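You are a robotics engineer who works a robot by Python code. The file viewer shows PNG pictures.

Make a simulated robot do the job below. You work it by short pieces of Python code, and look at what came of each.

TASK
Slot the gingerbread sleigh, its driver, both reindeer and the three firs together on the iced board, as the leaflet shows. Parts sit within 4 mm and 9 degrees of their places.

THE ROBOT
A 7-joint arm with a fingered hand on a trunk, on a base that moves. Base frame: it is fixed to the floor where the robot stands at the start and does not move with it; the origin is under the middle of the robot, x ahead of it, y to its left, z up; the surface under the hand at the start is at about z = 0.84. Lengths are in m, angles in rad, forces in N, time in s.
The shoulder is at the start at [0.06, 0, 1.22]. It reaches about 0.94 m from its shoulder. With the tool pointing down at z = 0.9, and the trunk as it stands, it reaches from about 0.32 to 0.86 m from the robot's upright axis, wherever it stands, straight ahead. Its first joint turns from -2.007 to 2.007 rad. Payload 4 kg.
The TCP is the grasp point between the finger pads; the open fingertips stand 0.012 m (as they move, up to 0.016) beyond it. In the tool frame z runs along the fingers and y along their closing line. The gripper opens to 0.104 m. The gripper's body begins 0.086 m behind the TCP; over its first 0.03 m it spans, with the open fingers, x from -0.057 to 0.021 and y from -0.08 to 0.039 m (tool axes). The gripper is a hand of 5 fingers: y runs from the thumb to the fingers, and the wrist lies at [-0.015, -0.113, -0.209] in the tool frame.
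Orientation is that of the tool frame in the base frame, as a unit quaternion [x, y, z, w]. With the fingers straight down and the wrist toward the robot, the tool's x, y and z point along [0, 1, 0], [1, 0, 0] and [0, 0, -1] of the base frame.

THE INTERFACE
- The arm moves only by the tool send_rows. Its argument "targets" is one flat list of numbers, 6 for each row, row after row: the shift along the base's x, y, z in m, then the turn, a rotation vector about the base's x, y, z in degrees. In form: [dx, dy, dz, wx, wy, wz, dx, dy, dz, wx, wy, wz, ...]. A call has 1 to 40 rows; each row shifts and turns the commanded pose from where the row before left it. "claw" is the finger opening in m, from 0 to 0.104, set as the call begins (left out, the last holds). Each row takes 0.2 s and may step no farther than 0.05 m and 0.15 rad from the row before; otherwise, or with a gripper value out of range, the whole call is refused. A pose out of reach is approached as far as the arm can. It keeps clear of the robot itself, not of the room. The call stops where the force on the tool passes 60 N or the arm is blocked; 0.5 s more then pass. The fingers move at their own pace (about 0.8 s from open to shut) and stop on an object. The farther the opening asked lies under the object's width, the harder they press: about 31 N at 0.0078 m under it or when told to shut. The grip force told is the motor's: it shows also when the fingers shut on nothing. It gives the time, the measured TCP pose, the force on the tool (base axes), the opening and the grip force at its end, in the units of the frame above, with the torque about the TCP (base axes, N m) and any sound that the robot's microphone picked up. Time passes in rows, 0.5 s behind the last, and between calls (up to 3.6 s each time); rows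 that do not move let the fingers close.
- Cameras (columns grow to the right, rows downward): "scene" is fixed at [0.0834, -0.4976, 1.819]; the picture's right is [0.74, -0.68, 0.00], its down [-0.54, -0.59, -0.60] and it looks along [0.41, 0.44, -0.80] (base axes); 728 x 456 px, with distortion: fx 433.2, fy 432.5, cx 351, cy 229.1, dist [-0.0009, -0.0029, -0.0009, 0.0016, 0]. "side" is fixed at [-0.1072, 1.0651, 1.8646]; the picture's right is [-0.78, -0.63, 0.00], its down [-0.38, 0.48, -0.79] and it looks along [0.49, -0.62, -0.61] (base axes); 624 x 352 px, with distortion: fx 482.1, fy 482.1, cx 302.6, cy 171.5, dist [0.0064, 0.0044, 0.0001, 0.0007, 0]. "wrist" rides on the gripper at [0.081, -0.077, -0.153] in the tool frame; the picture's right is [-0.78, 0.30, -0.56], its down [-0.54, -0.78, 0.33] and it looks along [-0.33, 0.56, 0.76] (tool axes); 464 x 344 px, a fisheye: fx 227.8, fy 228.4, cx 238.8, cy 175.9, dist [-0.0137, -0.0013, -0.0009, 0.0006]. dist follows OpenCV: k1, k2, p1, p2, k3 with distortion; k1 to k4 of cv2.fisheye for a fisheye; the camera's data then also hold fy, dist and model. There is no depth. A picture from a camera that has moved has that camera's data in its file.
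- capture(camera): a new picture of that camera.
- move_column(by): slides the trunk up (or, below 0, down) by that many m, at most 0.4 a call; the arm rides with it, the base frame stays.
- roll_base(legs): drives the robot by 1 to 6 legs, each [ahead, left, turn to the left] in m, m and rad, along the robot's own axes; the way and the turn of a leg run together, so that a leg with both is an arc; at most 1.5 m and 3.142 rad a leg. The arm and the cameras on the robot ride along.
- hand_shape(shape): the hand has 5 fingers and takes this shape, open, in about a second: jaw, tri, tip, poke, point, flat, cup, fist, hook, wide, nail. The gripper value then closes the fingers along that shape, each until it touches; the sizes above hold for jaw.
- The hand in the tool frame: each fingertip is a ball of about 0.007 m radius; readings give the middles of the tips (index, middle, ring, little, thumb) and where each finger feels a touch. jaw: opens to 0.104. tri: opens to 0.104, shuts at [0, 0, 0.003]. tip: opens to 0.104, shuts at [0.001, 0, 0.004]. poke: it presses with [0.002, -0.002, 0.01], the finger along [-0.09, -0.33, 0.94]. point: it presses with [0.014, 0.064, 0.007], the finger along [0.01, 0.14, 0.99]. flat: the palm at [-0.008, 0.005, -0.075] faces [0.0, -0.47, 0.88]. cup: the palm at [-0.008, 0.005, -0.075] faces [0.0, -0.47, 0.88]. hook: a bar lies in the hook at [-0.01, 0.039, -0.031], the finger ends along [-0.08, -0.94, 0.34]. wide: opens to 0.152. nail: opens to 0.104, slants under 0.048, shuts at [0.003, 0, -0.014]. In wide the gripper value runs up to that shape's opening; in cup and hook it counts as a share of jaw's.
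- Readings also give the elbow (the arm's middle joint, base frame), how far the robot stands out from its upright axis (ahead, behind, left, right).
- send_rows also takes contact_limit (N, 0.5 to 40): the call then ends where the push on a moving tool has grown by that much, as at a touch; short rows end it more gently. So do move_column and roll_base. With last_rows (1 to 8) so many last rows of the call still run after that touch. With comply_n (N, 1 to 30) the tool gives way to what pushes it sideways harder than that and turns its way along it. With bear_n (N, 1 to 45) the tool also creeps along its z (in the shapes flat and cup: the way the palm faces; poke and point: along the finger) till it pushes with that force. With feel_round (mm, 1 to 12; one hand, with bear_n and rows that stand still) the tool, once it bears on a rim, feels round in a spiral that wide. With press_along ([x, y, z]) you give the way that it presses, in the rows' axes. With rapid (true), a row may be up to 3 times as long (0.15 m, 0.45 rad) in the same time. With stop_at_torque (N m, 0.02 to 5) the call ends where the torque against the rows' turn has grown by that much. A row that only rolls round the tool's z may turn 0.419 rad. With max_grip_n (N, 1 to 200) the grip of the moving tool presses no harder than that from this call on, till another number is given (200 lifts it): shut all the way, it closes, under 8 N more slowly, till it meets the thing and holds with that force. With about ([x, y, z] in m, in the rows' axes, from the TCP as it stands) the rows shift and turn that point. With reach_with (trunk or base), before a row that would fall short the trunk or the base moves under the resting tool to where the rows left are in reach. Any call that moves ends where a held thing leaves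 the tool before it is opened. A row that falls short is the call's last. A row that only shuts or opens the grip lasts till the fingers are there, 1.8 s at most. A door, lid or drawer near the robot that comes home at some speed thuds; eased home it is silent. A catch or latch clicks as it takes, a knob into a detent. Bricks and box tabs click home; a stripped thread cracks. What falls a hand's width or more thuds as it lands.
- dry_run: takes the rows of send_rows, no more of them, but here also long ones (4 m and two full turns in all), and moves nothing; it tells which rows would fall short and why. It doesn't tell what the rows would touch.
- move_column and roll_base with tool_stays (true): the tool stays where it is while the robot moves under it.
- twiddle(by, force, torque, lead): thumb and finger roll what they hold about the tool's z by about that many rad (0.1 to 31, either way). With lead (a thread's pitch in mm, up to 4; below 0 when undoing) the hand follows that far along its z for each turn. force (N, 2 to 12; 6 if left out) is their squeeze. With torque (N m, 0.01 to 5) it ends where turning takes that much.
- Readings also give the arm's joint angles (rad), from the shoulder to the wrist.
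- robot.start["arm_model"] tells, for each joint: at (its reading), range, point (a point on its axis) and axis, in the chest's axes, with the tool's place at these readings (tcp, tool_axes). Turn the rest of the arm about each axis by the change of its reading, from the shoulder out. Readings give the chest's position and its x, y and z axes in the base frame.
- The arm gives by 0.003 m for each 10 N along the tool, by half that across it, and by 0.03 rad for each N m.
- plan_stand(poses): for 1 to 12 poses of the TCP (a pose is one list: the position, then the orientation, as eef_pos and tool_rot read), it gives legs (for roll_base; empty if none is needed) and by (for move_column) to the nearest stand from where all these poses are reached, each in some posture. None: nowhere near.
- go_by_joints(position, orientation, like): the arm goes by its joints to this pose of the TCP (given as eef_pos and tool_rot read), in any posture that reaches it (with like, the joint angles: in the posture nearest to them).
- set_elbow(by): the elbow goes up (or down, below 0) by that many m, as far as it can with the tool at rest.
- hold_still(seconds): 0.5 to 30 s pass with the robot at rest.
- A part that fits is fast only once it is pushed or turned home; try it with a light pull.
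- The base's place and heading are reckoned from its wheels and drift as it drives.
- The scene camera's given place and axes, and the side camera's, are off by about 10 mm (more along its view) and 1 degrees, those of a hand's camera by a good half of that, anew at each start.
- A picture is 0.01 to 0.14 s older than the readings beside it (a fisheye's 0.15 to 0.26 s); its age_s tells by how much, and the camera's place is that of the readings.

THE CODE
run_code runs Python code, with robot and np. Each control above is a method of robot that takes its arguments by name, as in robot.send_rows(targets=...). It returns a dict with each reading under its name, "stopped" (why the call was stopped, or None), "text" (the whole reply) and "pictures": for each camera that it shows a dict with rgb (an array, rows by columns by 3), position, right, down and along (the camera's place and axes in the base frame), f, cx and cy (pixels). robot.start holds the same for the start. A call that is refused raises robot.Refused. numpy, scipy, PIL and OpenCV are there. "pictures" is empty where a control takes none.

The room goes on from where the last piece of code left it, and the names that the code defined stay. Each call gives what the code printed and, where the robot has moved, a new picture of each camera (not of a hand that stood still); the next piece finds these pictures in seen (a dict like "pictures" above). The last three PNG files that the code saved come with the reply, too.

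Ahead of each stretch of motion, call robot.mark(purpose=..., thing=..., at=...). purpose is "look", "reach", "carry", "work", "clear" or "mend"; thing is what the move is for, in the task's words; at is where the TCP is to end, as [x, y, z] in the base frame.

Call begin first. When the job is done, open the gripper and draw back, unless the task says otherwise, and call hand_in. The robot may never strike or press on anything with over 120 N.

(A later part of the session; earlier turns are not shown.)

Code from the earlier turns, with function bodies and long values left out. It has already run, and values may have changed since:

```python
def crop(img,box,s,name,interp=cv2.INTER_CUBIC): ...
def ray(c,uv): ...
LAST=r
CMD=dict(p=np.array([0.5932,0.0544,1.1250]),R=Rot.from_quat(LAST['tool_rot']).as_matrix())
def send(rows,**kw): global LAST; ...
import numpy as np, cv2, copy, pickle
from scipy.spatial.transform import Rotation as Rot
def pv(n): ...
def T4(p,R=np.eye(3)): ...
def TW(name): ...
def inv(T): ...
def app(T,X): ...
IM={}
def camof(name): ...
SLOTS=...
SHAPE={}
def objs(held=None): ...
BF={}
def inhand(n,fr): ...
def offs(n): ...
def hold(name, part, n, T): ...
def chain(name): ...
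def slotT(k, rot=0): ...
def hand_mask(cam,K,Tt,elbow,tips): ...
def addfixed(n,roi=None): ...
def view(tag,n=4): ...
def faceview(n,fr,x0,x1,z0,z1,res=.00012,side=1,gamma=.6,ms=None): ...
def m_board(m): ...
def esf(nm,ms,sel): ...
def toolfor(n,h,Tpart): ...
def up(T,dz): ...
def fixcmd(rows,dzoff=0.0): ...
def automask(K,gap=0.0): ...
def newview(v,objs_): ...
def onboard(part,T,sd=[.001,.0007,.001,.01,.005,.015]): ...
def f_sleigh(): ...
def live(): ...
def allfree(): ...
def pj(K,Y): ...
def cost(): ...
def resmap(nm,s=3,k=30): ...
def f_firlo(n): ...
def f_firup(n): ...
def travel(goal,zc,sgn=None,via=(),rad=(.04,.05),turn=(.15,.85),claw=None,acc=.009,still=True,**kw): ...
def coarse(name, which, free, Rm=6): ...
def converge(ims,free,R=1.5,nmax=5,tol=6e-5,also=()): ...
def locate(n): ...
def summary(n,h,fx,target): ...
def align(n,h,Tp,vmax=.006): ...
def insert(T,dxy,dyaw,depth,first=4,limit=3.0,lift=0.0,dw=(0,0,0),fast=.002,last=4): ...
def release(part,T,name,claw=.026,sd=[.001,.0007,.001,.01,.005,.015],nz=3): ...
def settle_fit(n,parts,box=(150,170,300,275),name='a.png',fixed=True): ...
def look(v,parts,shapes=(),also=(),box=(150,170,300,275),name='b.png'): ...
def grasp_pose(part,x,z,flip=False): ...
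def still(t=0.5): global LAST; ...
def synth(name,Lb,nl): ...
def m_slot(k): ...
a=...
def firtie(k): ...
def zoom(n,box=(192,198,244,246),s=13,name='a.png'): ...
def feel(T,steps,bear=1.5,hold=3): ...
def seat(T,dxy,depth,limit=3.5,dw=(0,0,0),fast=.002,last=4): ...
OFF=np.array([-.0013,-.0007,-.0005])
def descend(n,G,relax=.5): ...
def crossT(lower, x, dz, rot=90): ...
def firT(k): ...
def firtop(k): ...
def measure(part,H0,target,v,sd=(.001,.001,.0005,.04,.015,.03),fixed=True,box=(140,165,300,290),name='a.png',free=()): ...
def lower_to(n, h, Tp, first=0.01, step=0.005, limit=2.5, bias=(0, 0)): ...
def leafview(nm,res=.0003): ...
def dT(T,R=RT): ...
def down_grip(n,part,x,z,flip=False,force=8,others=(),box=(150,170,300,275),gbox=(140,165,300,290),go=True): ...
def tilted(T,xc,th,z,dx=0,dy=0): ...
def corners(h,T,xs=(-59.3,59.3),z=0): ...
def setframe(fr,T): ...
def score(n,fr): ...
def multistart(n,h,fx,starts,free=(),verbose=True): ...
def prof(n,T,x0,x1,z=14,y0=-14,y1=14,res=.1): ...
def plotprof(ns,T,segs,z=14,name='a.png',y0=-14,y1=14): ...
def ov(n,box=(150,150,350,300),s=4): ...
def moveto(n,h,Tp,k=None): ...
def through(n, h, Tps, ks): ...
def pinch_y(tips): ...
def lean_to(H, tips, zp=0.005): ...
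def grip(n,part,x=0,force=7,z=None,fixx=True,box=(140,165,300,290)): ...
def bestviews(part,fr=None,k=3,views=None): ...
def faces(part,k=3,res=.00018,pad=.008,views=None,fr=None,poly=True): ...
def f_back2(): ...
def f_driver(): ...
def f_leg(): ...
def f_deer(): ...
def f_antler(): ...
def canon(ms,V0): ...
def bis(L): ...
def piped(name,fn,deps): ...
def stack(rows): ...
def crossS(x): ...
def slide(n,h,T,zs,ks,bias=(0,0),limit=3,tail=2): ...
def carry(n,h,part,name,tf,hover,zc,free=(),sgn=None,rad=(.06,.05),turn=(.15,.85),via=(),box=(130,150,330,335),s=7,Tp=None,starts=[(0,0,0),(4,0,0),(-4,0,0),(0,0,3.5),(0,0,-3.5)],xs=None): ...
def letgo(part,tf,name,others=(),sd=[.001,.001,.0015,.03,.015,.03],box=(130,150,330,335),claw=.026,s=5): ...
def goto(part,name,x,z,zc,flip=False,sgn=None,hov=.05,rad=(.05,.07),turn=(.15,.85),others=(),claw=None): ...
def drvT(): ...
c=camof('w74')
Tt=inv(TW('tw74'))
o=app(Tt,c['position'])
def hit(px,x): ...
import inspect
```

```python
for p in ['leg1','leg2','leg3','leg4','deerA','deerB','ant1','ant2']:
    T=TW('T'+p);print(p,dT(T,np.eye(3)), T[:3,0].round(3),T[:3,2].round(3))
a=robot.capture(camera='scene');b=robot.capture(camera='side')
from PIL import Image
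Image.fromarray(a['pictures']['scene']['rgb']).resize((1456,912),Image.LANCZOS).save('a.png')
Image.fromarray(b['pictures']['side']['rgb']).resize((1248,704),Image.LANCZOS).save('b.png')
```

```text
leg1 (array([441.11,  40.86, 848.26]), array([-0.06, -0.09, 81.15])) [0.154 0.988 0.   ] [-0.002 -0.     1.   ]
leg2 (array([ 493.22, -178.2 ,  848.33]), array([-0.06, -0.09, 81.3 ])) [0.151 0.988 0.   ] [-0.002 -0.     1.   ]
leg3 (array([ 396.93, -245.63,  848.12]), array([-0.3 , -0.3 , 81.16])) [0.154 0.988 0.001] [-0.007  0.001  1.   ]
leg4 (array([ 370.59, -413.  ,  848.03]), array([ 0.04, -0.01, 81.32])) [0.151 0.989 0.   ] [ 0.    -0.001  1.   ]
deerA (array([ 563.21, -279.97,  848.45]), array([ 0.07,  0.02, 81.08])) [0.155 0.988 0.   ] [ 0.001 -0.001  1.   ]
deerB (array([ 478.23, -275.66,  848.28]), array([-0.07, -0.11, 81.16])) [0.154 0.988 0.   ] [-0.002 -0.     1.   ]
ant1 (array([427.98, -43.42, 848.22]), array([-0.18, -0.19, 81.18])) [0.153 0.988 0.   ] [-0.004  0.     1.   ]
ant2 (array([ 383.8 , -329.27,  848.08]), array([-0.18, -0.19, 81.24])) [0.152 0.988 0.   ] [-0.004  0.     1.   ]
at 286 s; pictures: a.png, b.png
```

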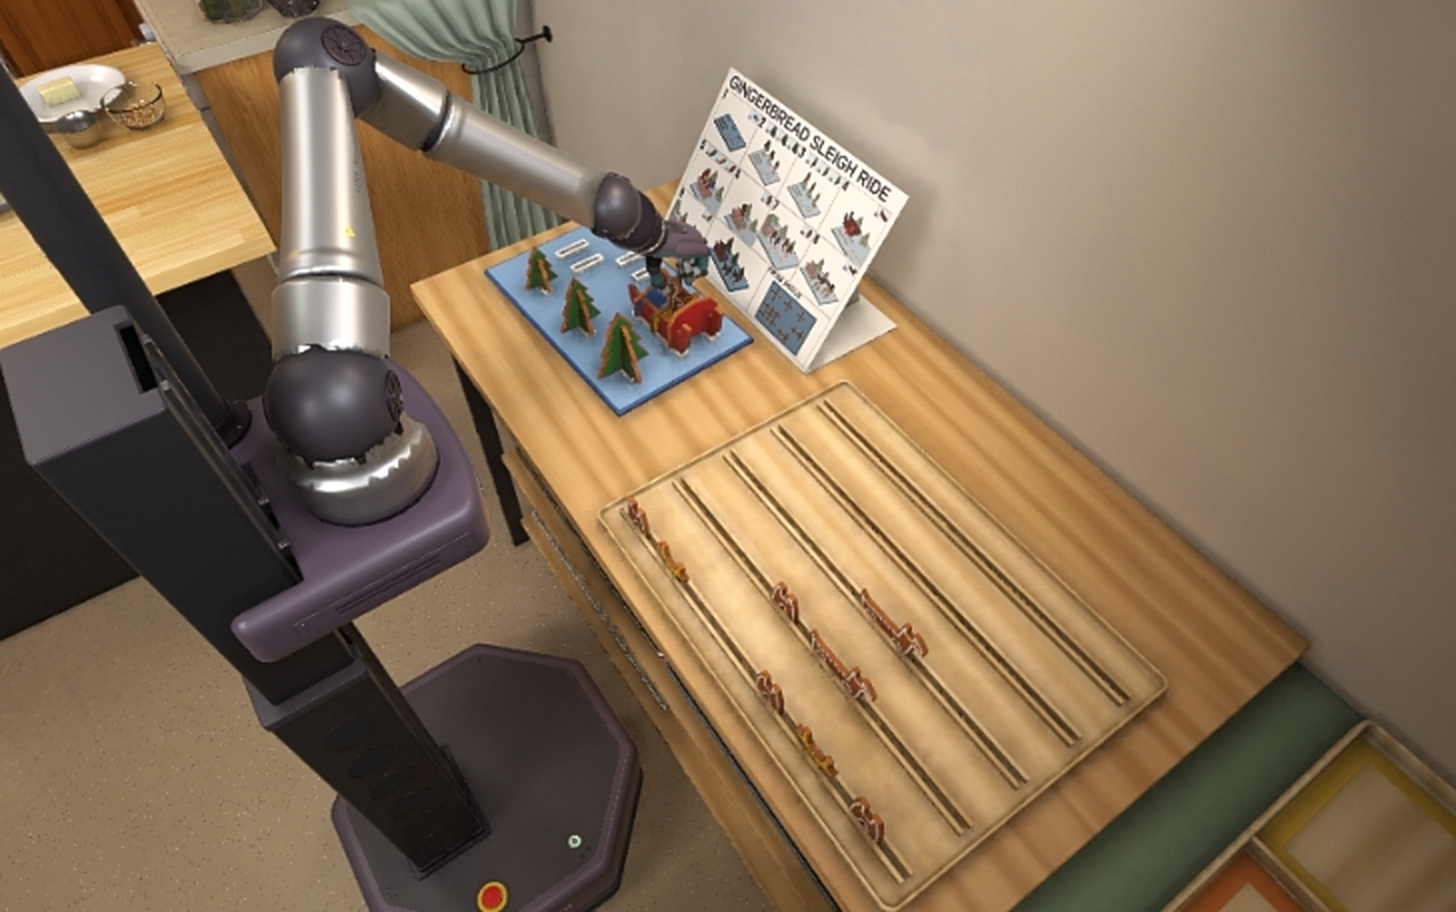

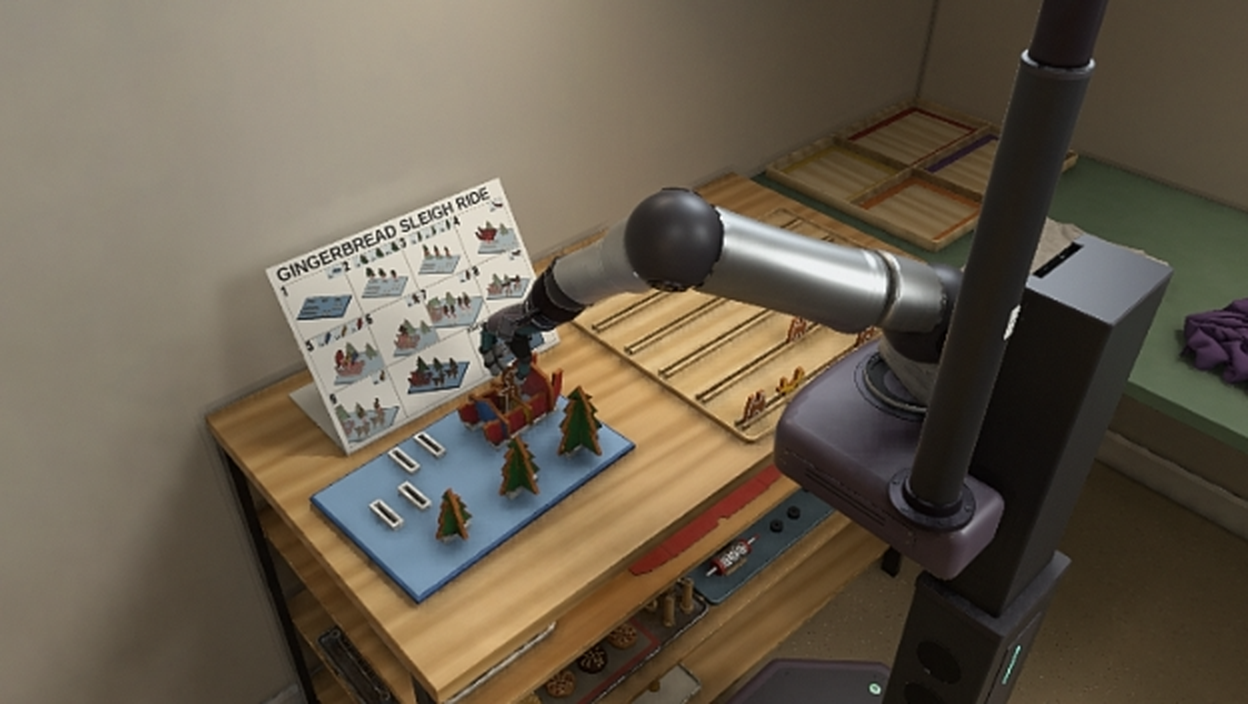

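```python
n=goto('leg1','first reindeer legs',0,.027,1.03,rad=(.04,.07),others=('ant1',))
```

```text
rows 17
t 290.3 stop None p [0.4414 0.0406 0.928 ] meas-cmd mm [-1.  -1.  -1.4] deg [-0.19 -0.31  0.41] F [0.5, 0.0, 0.9] T [0.03, 0.0, -0.03] gap 0.0277 grip 0.0
    mean force: [0.32, -0.3, -0.01]
    fingertips: [[0.0088, 0.0198, 0.0044], [-0.009, 0.0201, 0.0043], [-0.0245, -0.0069, -0.056], [-0.0364, -0.0095, -0.0623], [-0.0001, -0.0203, 0.0026]]
    joint angles: [-0.599, 1.185, -0.916, 2.592, -0.579, -1.267, 0.855]
    joints allow a turn about the tool's z of: [4.538, -5.061]
w95 board:86/0.21 tray:422/0.19 leaf:96/0.15 s_firL:18/0.18 s_firM:2/0.70 s_slN:19/0.33 s_slF:3/0.74 leg:106/0.23 antler:3/0.18 leg:26/0.34 antler:4/0.33 firLlo:105/0.61 firMlo:13/0.55 firLup:90/0.48 sleigh:25/0.20 sleigh:9/0.59 seat:2/1.07 back:24/0.58
true-cmd (array([-1.13, -0.56, -0.15]), array([-0.37, -0.23,  0.41]))
Tleg1 [-6.3 -0.4  0.  -1.2  0.  -1.9] +- [0.2 0.1 0.  3.1 0.  3.1]
Tant1 [-5.7 -0.3  0.   1.1  0.   0.4] +- [0.5 0.5 0.  4.9 0.  4. ]
at 290 s; pictures: scene, wrist, side, b.png
```

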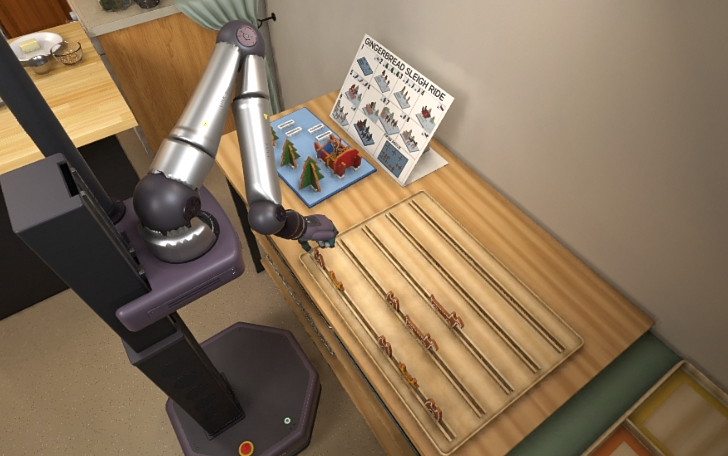

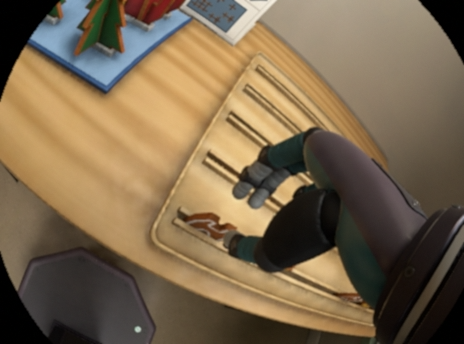

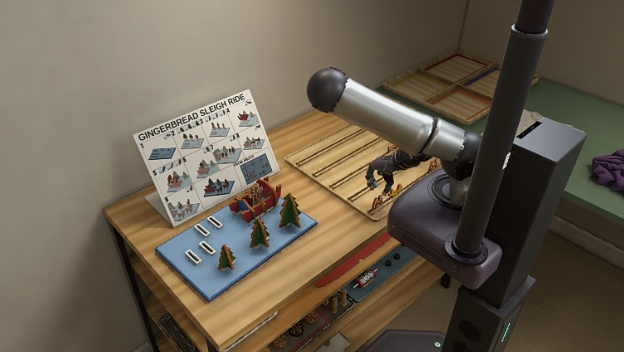

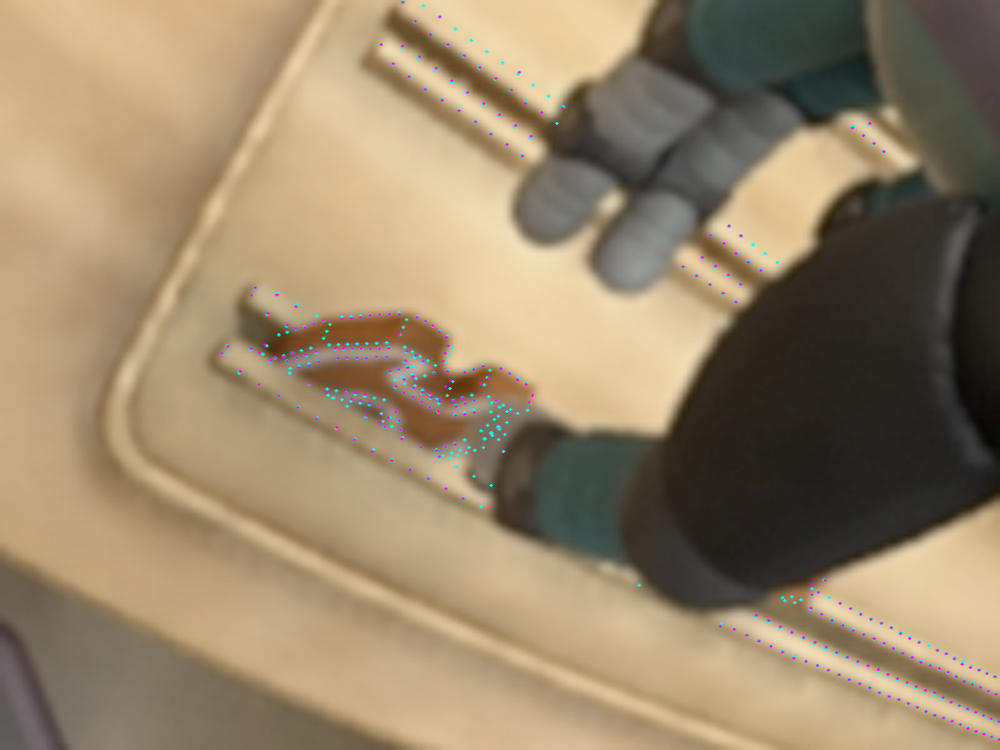

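```python
n,h,fx=down_grip(n,'leg1',0,.027,force=10)
```

```text
down [  0.1   0.  -50.3] [ 0.37  0.23 -0.47]
t 291.8 stop None p [0.4425 0.0373 0.8769] meas-cmd mm [ 0.1 -4.3 -2.1] deg [-0.71 -0.37  0.4 ] F [0.0, 0.0, 0.8] T [0.02, 0.03, 0.0] gap 0.0277 grip 0.1
    mean force: [0.3, 0.09, -0.53]
    fingertips: [[0.0088, 0.0198, 0.0044], [-0.009, 0.0201, 0.0043], [-0.0245, -0.0069, -0.056], [-0.0364, -0.0095, -0.0623], [-0.0001, -0.0203, 0.0026]]
    joint angles: [-0.529, 1.358, -0.742, 2.505, -0.389, -1.323, 0.806]
    joints allow a turn about the tool's z of: [4.538, -2.793]
w96 board:59/0.30 tray:386/0.19 leaf:41/0.36 s_firL:19/0.21 leg:146/0.25 antler:35/0.42 firLlo:37/0.84 firLup:32/0.25
true-cmd (array([-1.05, -4.18, -1.45]), array([-0.81, -0.42,  0.43]))
Tleg1 [-6.3 -0.3  0.  -0.4  0.  -2.1] +- [0.1 0.1 0.  3.  0.  2.4]
grip point in tool [ 3.5 -0.8  2.3] [0.11 0.43 0.04]
shift [-0.2  3.6  1.3]
t 293.5 stop None p [0.4426 0.0407 0.8794] meas-cmd mm [ 0.4 -4.5 -0.9] deg [-0.71 -0.37  0.56] F [-1.3, 0.9, 0.9] T [0.0, -0.04, 0.01] gap 0.0057 grip 10.1
    mean force: [-0.01, 0.06, 0.22]
    fingertips: [[0.0081, 0.0085, 0.0028], [-0.009, 0.0076, 0.0037], [-0.0252, -0.0069, -0.0593], [-0.0358, -0.0081, -0.0651], [-0.0005, -0.0089, 0.0017]]
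    touch: [[0.0085, 0.0045, 0.0036], [-0.0083, 0.0026, 0.0023], -, -, [0.0002, -0.0032, 0.0027]]
    joint angles: [-0.545, 1.346, -0.737, 2.512, -0.38, -1.312, 0.808]
    joints allow a turn about the tool's z of: [4.538, -2.793]
w97 board:64/0.20 tray:382/0.20 leaf:47/0.31 s_firL:20/0.21 antler:61/0.36 firLlo:40/0.71 firLup:34/0.33 leg:59/0.28
held (array([-0.07, -0.68, 30.75]), array([0.42, 0.93, 0.52])) +- [0.4 0.5 0.5 8.1 7.  8.2]
tips in part [[8.7, -8.9, 27.9], [-8.4, -8.2, 27.2], [-0.0, 8.4, 29.0]]
true-cmd (array([-0.17, -3.08, -1.42]), array([-0.79, -0.4 ,  0.42]))
at 294 s; pictures: scene, wrist, side, a.png
```

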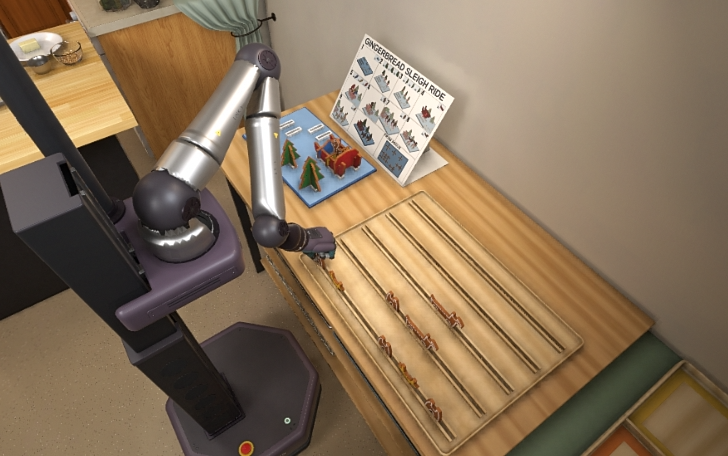

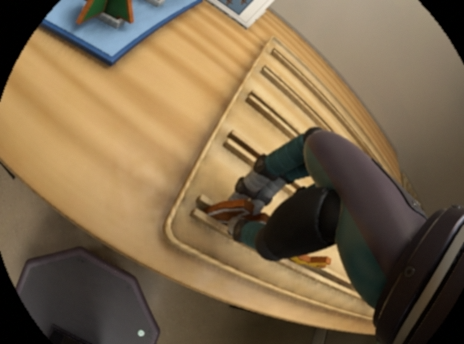

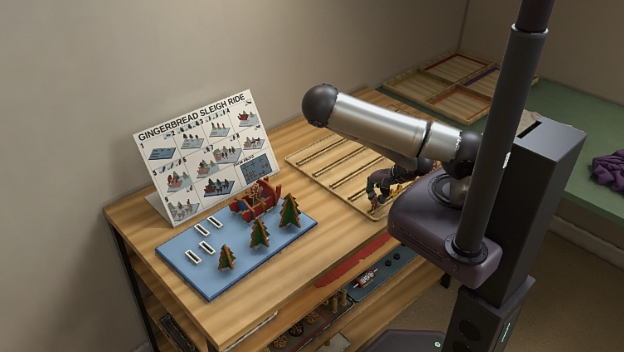

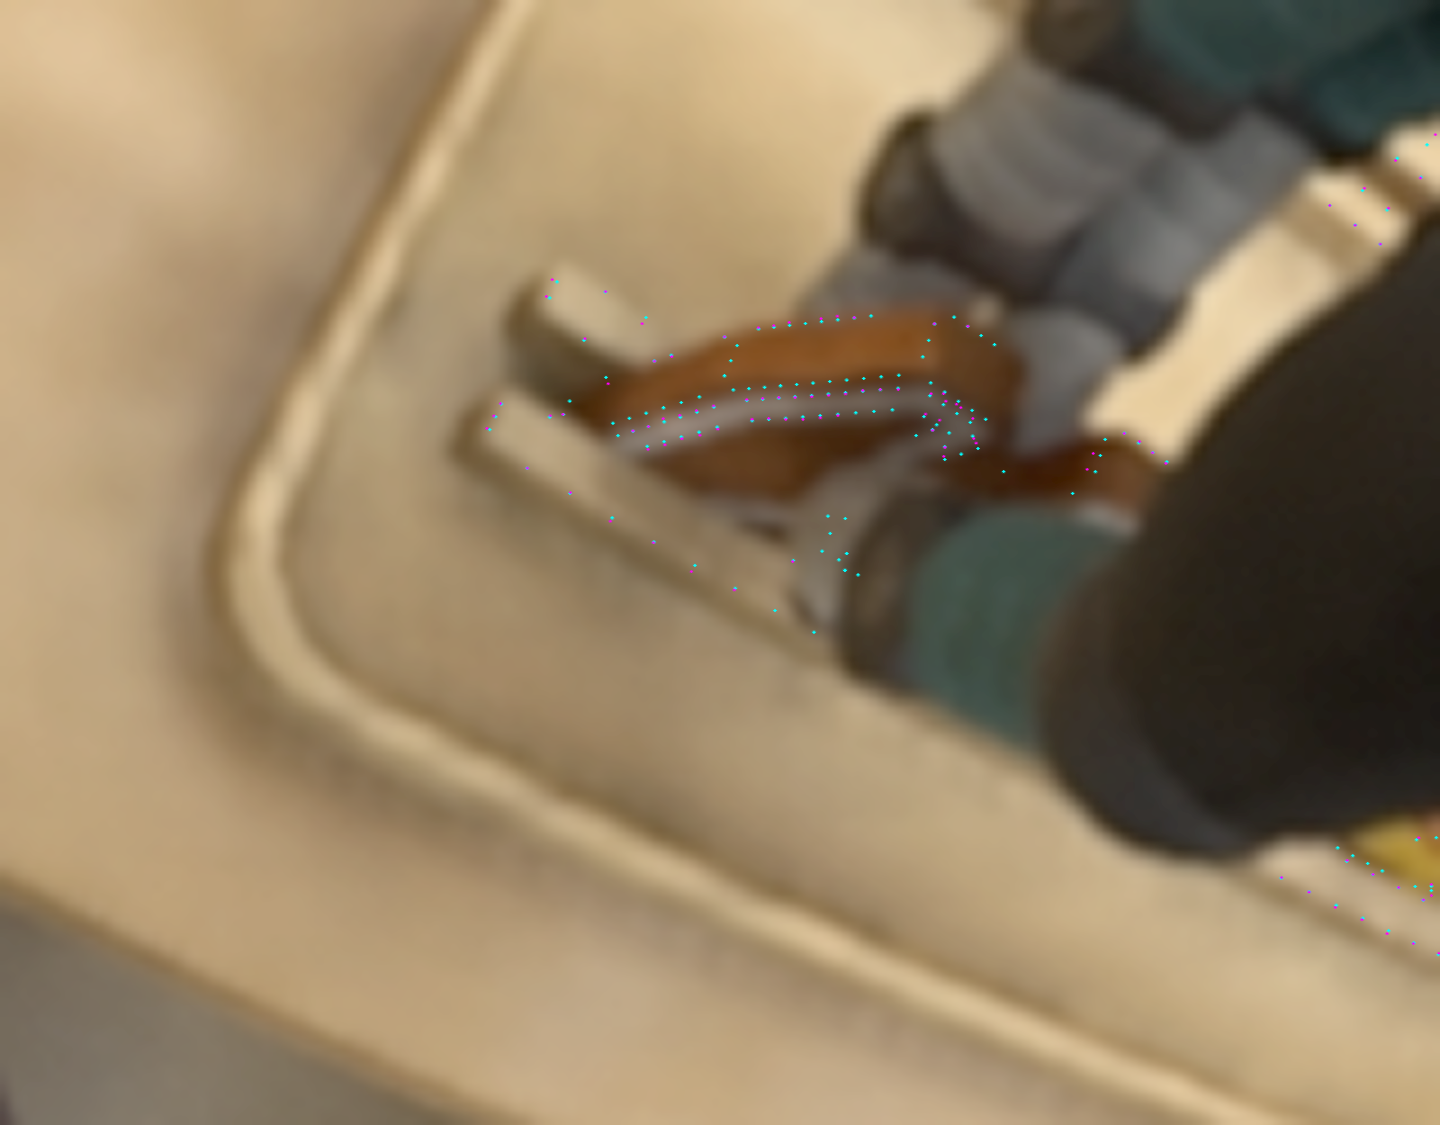

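```python
tf=lambda:slotT('dAh')
n,h,fx=carry(n,h,'leg1','first reindeer legs',tf,0,1.035,sgn=+1,rad=(.07,.06),Tp=tilted(tf(),23.6,5,26,-1.5),xs=(-23.6,-10.1,10.1,23.6),box=(150,160,290,290),s=9)
```

```text
[0.7783 0.416  0.9106] [-5.  -4.9 94.6]
rows 23
t 298.7 stop None p [0.7789 0.4162 0.911 ] meas-cmd mm [-0.7 -0.5 -0.1] deg [ 0.14 -0.05  0.54] F [-0.1, -0.1, -0.1] T [-0.01, 0.0, -0.04] gap 0.0026 grip 9.8
    mean force: [0.03, 0.11, -0.22]
    fingertips: [[0.0079, 0.0077, 0.0033], [-0.0089, 0.0076, 0.0042], [-0.025, -0.0039, -0.0652], [-0.0371, -0.0049, -0.0703], [0.0005, -0.0095, 0.0031]]
    touch: [[0.0088, 0.0031, 0.0035], [-0.0079, 0.0025, 0.004], -, -, [-0.0001, -0.004, 0.0036]]
    joint angles: [-0.791, 1.4, -0.846, 1.0, -1.426, -1.161, 1.141]
    joints allow a turn about the tool's z of: [1.222, -0.698]
(0, 0, 0) 49.8 (array([-0.35, -1.87, 30.68]), array([3.06, 2.35, 2.09]))
(4, 0, 0) 49.4 (array([-0.28, -2.06, 30.35]), array([3.15, 2.3 , 2.24]))
(-4, 0, 0) 50.3 (array([-0.36, -1.84, 30.57]), array([3.01, 2.31, 2.  ]))
(0, 0, 3.5) 50.6 (array([-0.41, -1.93, 30.73]), array([3.21, 2.25, 2.13]))
(0, 0, -3.5) 49.4 (array([-0.41, -1.94, 30.67]), array([3.17, 2.26, 2.26]))
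w98 board:150/0.31 leaf:42/0.23 s_firM:26/1.37 s_firS:16/0.34 s_slN:34/0.26 s_slF:27/0.27 s_dAh:70/0.46 s_dAf:57/0.20 s_dBh:113/0.20 s_dBf:98/0.22 firMlo:210/0.72 firSlo:88/0.45 firMup:178/0.70 firSup:156/1.03 sleigh:174/0.34 sleigh:110/0.32 seat:44/0.49 dash:179/0.24 driver:83/0.39 leg:57/0.27
w98scene leg:10/0.59
w98side leg:6/0.23
held (array([-0.47, -1.79, 30.99]), array([3.22, 2.3 , 2.11])) +- [0.3 0.4 0.6 7.5 6.9 9.6]
tips in part [[9.8, -7.6, 27.8], [-7.0, -8.1, 27.6], [1.8, 9.3, 27.4]]
PART IN TARGET (array([-4.75,  0.34, 28.25]), array([ 2.32,  3.82, -1.06]))
true-cmd (array([ 1.52, -0.43, -0.1 ]), array([ 0.35, -0.21,  0.69]))
corners in target [[-28.3, 0.74, 29.83], [-14.83, 0.51, 28.93], [5.32, 0.17, 27.58], [18.79, -0.06, 26.67]]
at 299 s; pictures: scene, wrist, side, a.png
```

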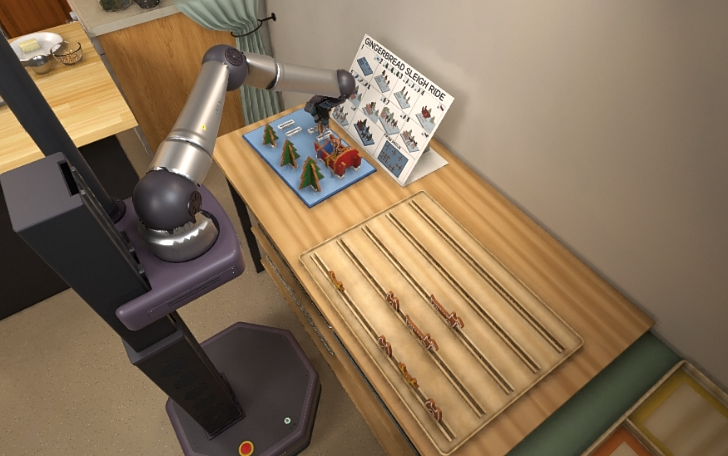

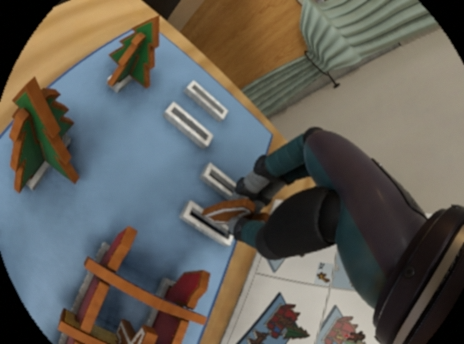

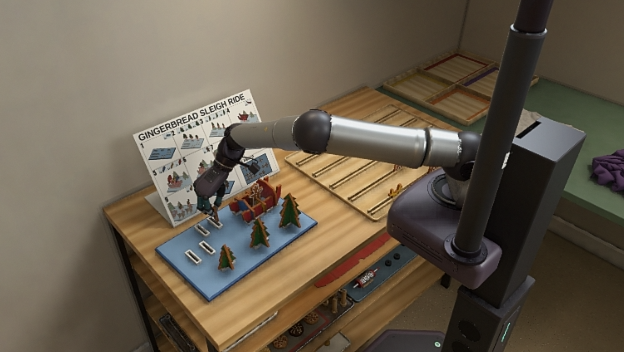

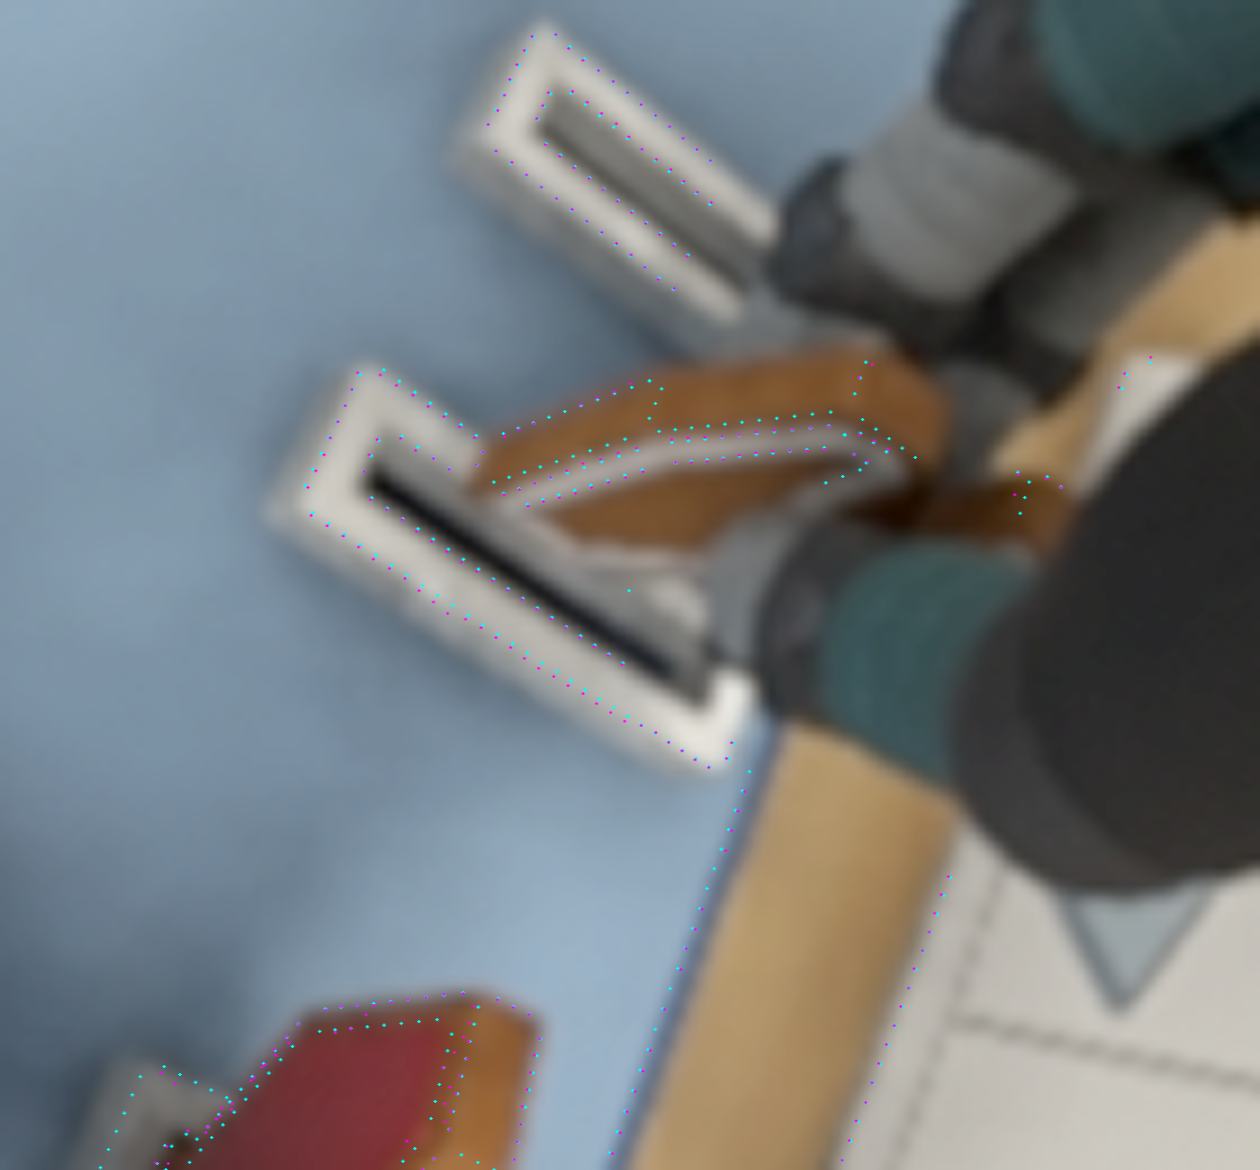

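```python
T=tf();lower_to(n,h,tilted(T,23.6,5,17.5,-1.5),first=.006)
H=inhand(n,h);n,h,fx=measure('leg1',H,tf,view('leg1 low'),sd=(.0005,.0005,.0005,.02,.015,.02),name=None);corners(h,tf(),(-23.6,-10.1,10.1,23.6));zoom(n,(176,190,256,254),12)
```

```text
move [-4.06 -0.59 -8.75] [ 2.16 -1.38  1.15]
t 299.9 stop None p [0.7752 0.4158 0.9015] meas-cmd mm [-0.3 -0.3 -0.8] deg [ 0.15 -0.15  0.52] F [0.3, 0.5, -0.4] T [0.02, -0.02, -0.01] gap 0.0026 grip 9.8
    mean force: [0.18, 0.12, 0.29]
    fingertips: [[0.0079, 0.0077, 0.0033], [-0.0089, 0.0076, 0.0042], [-0.025, -0.0039, -0.0652], [-0.0371, -0.0049, -0.0703], [0.0005, -0.0095, 0.0031]]
    touch: [[0.009, 0.0031, 0.0029], [-0.0081, 0.003, 0.0033], -, -, [-0.0001, -0.0039, 0.0035]]
    joint angles: [-0.785, 1.4, -0.815, 1.042, -1.379, -1.154, 1.045]
    joints allow a turn about the tool's z of: [3.142, -0.873]
w99 board:148/0.37 leaf:37/0.31 s_firM:26/1.19 s_firS:17/0.42 s_slN:36/0.26 s_slF:34/0.32 s_dAh:48/0.43 s_dAf:43/0.17 s_dBh:115/0.22 s_dBf:98/0.32 firMlo:206/0.77 firSlo:93/0.48 firMup:208/0.79 firSup:159/0.82 sleigh:180/0.32 sleigh:137/0.48 seat:42/0.61 dash:112/0.30 driver:53/0.48 leg:57/0.21
w99scene leg:4/0.19
w99side leg:5/0.10
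held (array([-0.26, -1.94, 30.79]), array([3.14, 2.39, 2.32])) +- [0.2 0.3 0.4 6.6 6.1 7.6]
tips in part [[9.7, -7.8, 27.6], [-7.1, -8.4, 27.4], [1.6, 9.1, 27.2]]
PART IN TARGET (array([-0.53,  0.24, 19.62]), array([-0.02,  4.97, -0.36]))
true-cmd (array([ 0.83, -0.4 , -0.2 ]), array([ 0.27, -0.29,  0.53]))
corners in target [[-24.04, 0.39, 21.67], [-10.59, 0.3, 20.5], [9.53, 0.18, 18.75], [22.98, 0.09, 17.58]]
at 300 s; pictures: scene, wrist, side, a.png
```

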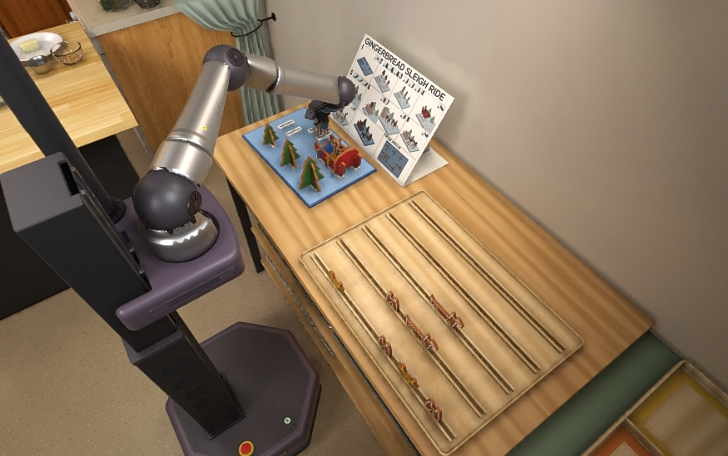

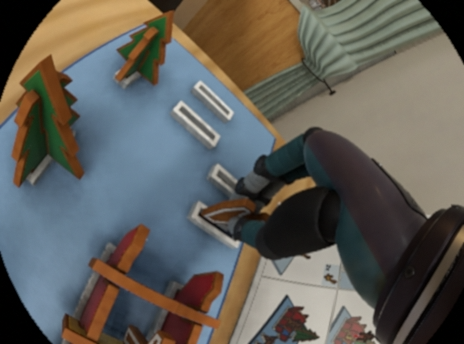

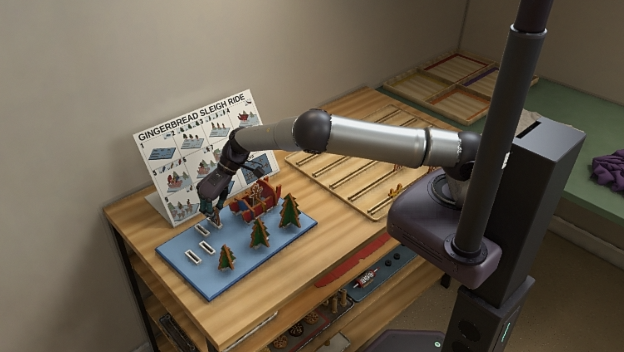

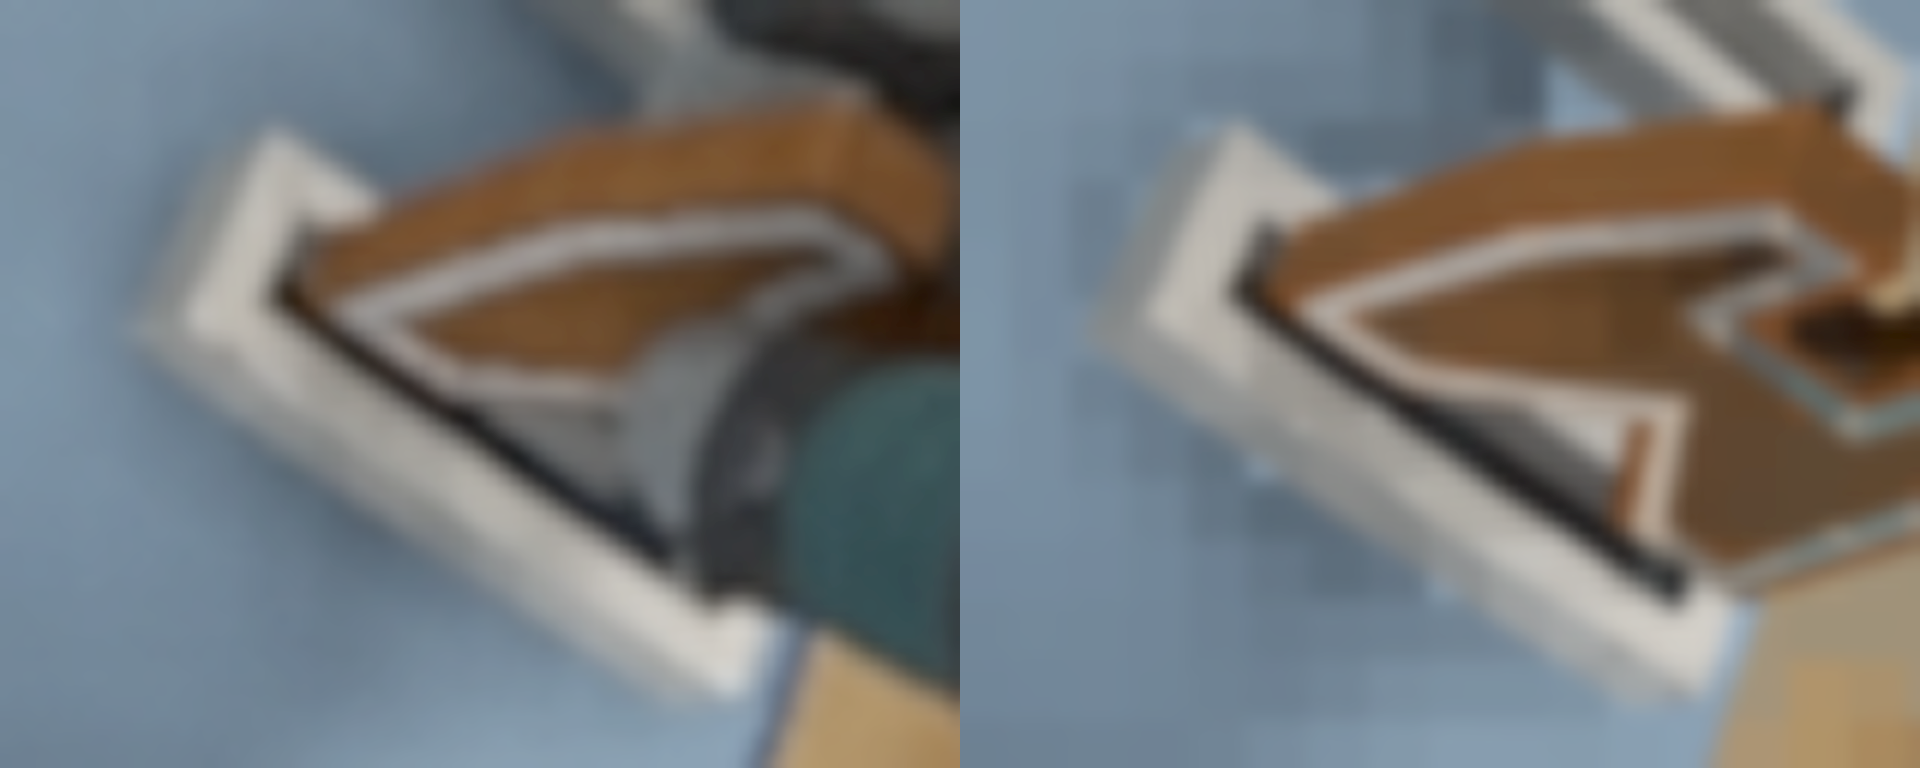

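```python
T=tf();rows=through(n,h,[tilted(T,23.6,5,11,-.7,0.0)],[3])+[np.zeros(6)]*2
r=send(rows,contact_limit=1.8)
if r['stopped']: fixcmd(rows,0)
H=inhand(n,h);n,h,fx=measure('leg1',H,tf,view('leg1 dip'),sd=(.0005,.0005,.0005,.02,.015,.02),name=None);corners(h,tf(),(-23.6,-10.1,10.1,23.6));zoom(n,(176,190,256,254),12)
```

```text
leg [ 0.08  0.23 -6.57] [-0.03 -0.02  0.36]
t 301.2 stop None p [0.7747 0.4156 0.8952] meas-cmd mm [-0.9 -0.7 -0.6] deg [ 0.17 -0.02  0.51] F [-1.1, 0.8, 1.8] T [0.0, 0.01, -0.02] gap 0.0037 grip 10.1
    mean force: [-0.31, 0.23, 0.55]
    fingertips: [[0.0079, 0.0077, 0.0033], [-0.0098, 0.0067, 0.0036], [-0.025, -0.0039, -0.0652], [-0.0371, -0.0049, -0.0703], [0.0014, -0.0093, 0.0035]]
    touch: [[0.0091, 0.0038, 0.0028], [-0.0083, 0.0017, 0.0037], -, -, [0.0008, -0.0037, 0.0032]]
    joint angles: [-0.78, 1.414, -0.812, 1.028, -1.379, -1.155, 1.04]
    joints allow a turn about the tool's z of: [3.142, -0.873]
w100 board:127/0.35 leaf:34/0.23 s_firM:29/1.22 s_firS:17/0.44 s_slN:32/0.39 s_slF:28/0.41 s_dAh:24/0.72 s_dAf:35/0.26 s_dBh:116/0.17 s_dBf:98/0.22 firMlo:183/0.70 firSlo:85/0.37 firMup:221/0.63 firSup:156/0.87 sleigh:183/0.36 sleigh:134/0.39 seat:44/0.50 dash:111/0.38 driver:38/0.54 leg:56/0.38
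w100scene leg:5/0.11
w100side leg:3/0.26
held (array([-0.93, -2.74, 30.98]), array([4.88, 0.36, 3.01])) +- [0.3 0.4 0.4 7.9 7.1 9.9]
tips in part [[9.5, -7.6, 28.4], [-8.3, -7.5, 28.2], [2.1, 9.0, 26.8]]
PART IN TARGET (array([-0.82,  0.91, 13.1 ]), array([ 1.69,  6.93, -0.74]))
true-cmd (array([ 0.38, -0.48, -0.  ]), array([ 0.23, -0.17,  0.64]))
corners in target [[-24.25, 1.17, 15.95], [-10.85, 1.02, 14.32], [9.2, 0.8, 11.88], [22.6, 0.65, 10.25]]
at 301 s; pictures: scene, wrist, side, a.png
```

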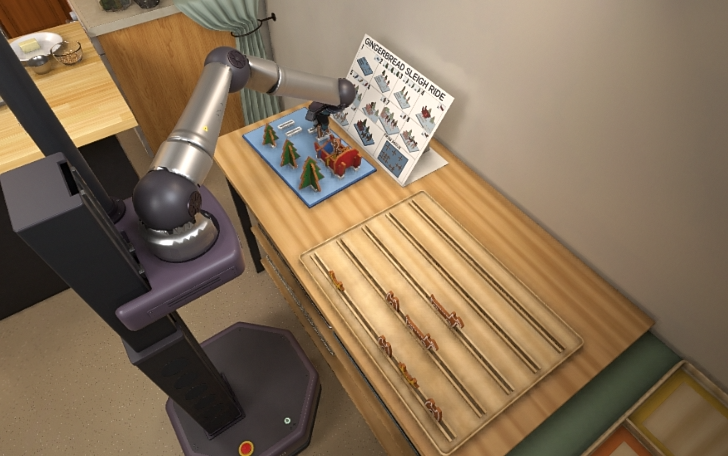

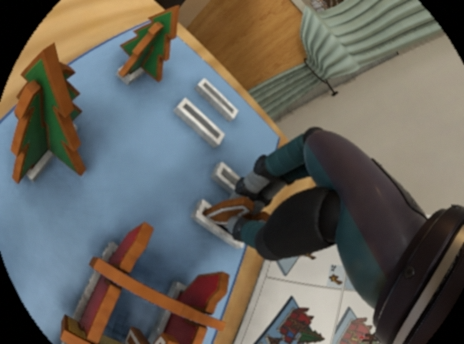

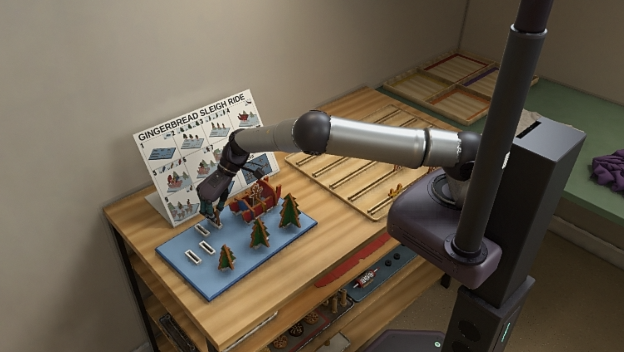

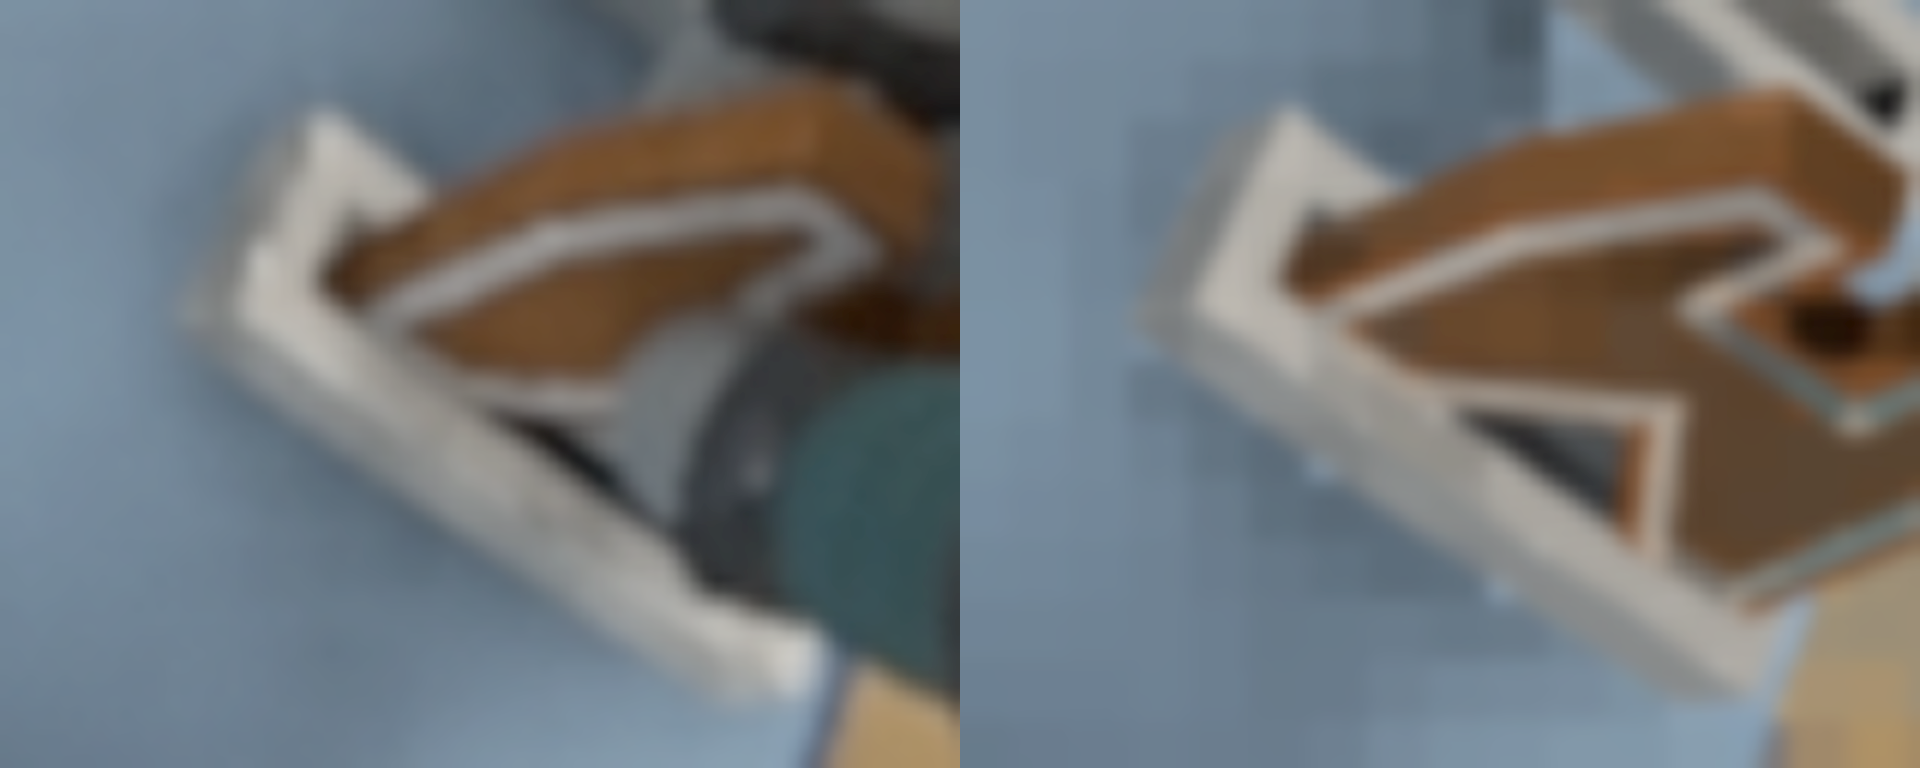

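```python
T=tf();Rx=lambda a:T4([0,0,0],Rot.from_euler('x',a,degrees=True).as_matrix())
rows=through(n,h,[tilted(T,23.6,7,11.2,-.4,.15)@Rx(.8),tilted(T,23.6,3,9.5,-.1,.1)@Rx(.5),tilted(T,23.6,0,3,0,.1)],[2,3,3])+[np.zeros(6)]*2
r=send(rows,contact_limit=2.5)
if r['stopped']: fixcmd(rows,0)
H=inhand(n,h);n,h,fx=measure('leg1',H,tf,view('leg1 in'),sd=(.0007,.0007,.0007,.03,.03,.03),name=None);corners(h,tf(),(-23.6,-10.1,10.1,23.6));zoom(n,(176,190,256,254),12)
```

```text
leg [-0.62  0.29  0.98] [ 0.84 -0.14  0.74]
  leg [ 1.98 -0.29 -3.07] [0.66 3.96 0.03]
  leg [ 1.52 -0.41 -7.63] [0.77 2.94 0.02]
t 303.6 stop stopped in row 10: the force on the tool changed by as much as was asked; the commanded pose now lies on the row's line, as far along as the tool got p [0.7778 0.4149 0.8874] meas-cmd mm [ 2.2 -1.4 -8.4] deg [2.6  5.87 1.13] F [-0.5, -0.5, 0.6] T [-0.01, -0.03, 0.04] gap 0.0036 grip 10.6
    mean force: [-0.64, -0.13, 3.7]
    fingertips: [[0.0079, 0.0077, 0.0033], [-0.0092, 0.0067, 0.0041], [-0.025, -0.0039, -0.0652], [-0.0371, -0.0049, -0.0703], [-0.0004, -0.0092, 0.0025]]
    touch: [[0.0094, 0.0033, 0.0038], [-0.0091, 0.0032, 0.0023], -, -, [-0.0006, -0.0043, 0.0035]]
    joint angles: [-0.698, 1.477, -0.794, 0.88, -1.415, -1.239, 1.157]
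    joints allow a turn about the tool's z of: [1.396, -0.524]
    stopped in row 10: the force on the tool changed by as much as was asked; the commanded pose now lies on the row's line, as far along as the tool got
w101 board:144/0.41 leaf:32/0.32 s_firM:30/1.56 s_firS:17/0.26 s_slN:57/0.79 s_slF:27/0.29 s_dAh:21/0.64 s_dAf:35/0.20 s_dBh:114/0.21 s_dBf:96/0.23 firMlo:251/0.65 firSlo:90/0.41 firMup:202/0.93 firSup:161/0.80 sleigh:152/0.48 sleigh:127/0.36 seat:30/0.30 dash:208/0.29 driver:48/0.45 leg:37/0.22
w101scene leg:2/0.42
w101side leg:1/0.26
held (array([-0.96, -2.74, 30.63]), array([5.25, 1.89, 2.87])) +- [ 0.4  0.5  0.6 12.2  9.6 13.1]
tips in part [[10.2, -7.4, 27.8], [-6.9, -7.3, 27.5], [1.1, 9.1, 27.4]]
PART IN TARGET (array([-0.38,  0.11,  4.95]), array([ 0.33, -0.88,  0.01]))
true-cmd (array([ 0.38, -0.52,  0.22]), array([ 0.33, -0.84,  0.41]))
corners in target [[-23.98, 0.11, 4.59], [-10.48, 0.11, 4.8], [9.72, 0.11, 5.11], [23.22, 0.12, 5.31]]
at 304 s; pictures: scene, wrist, side, a.png
```

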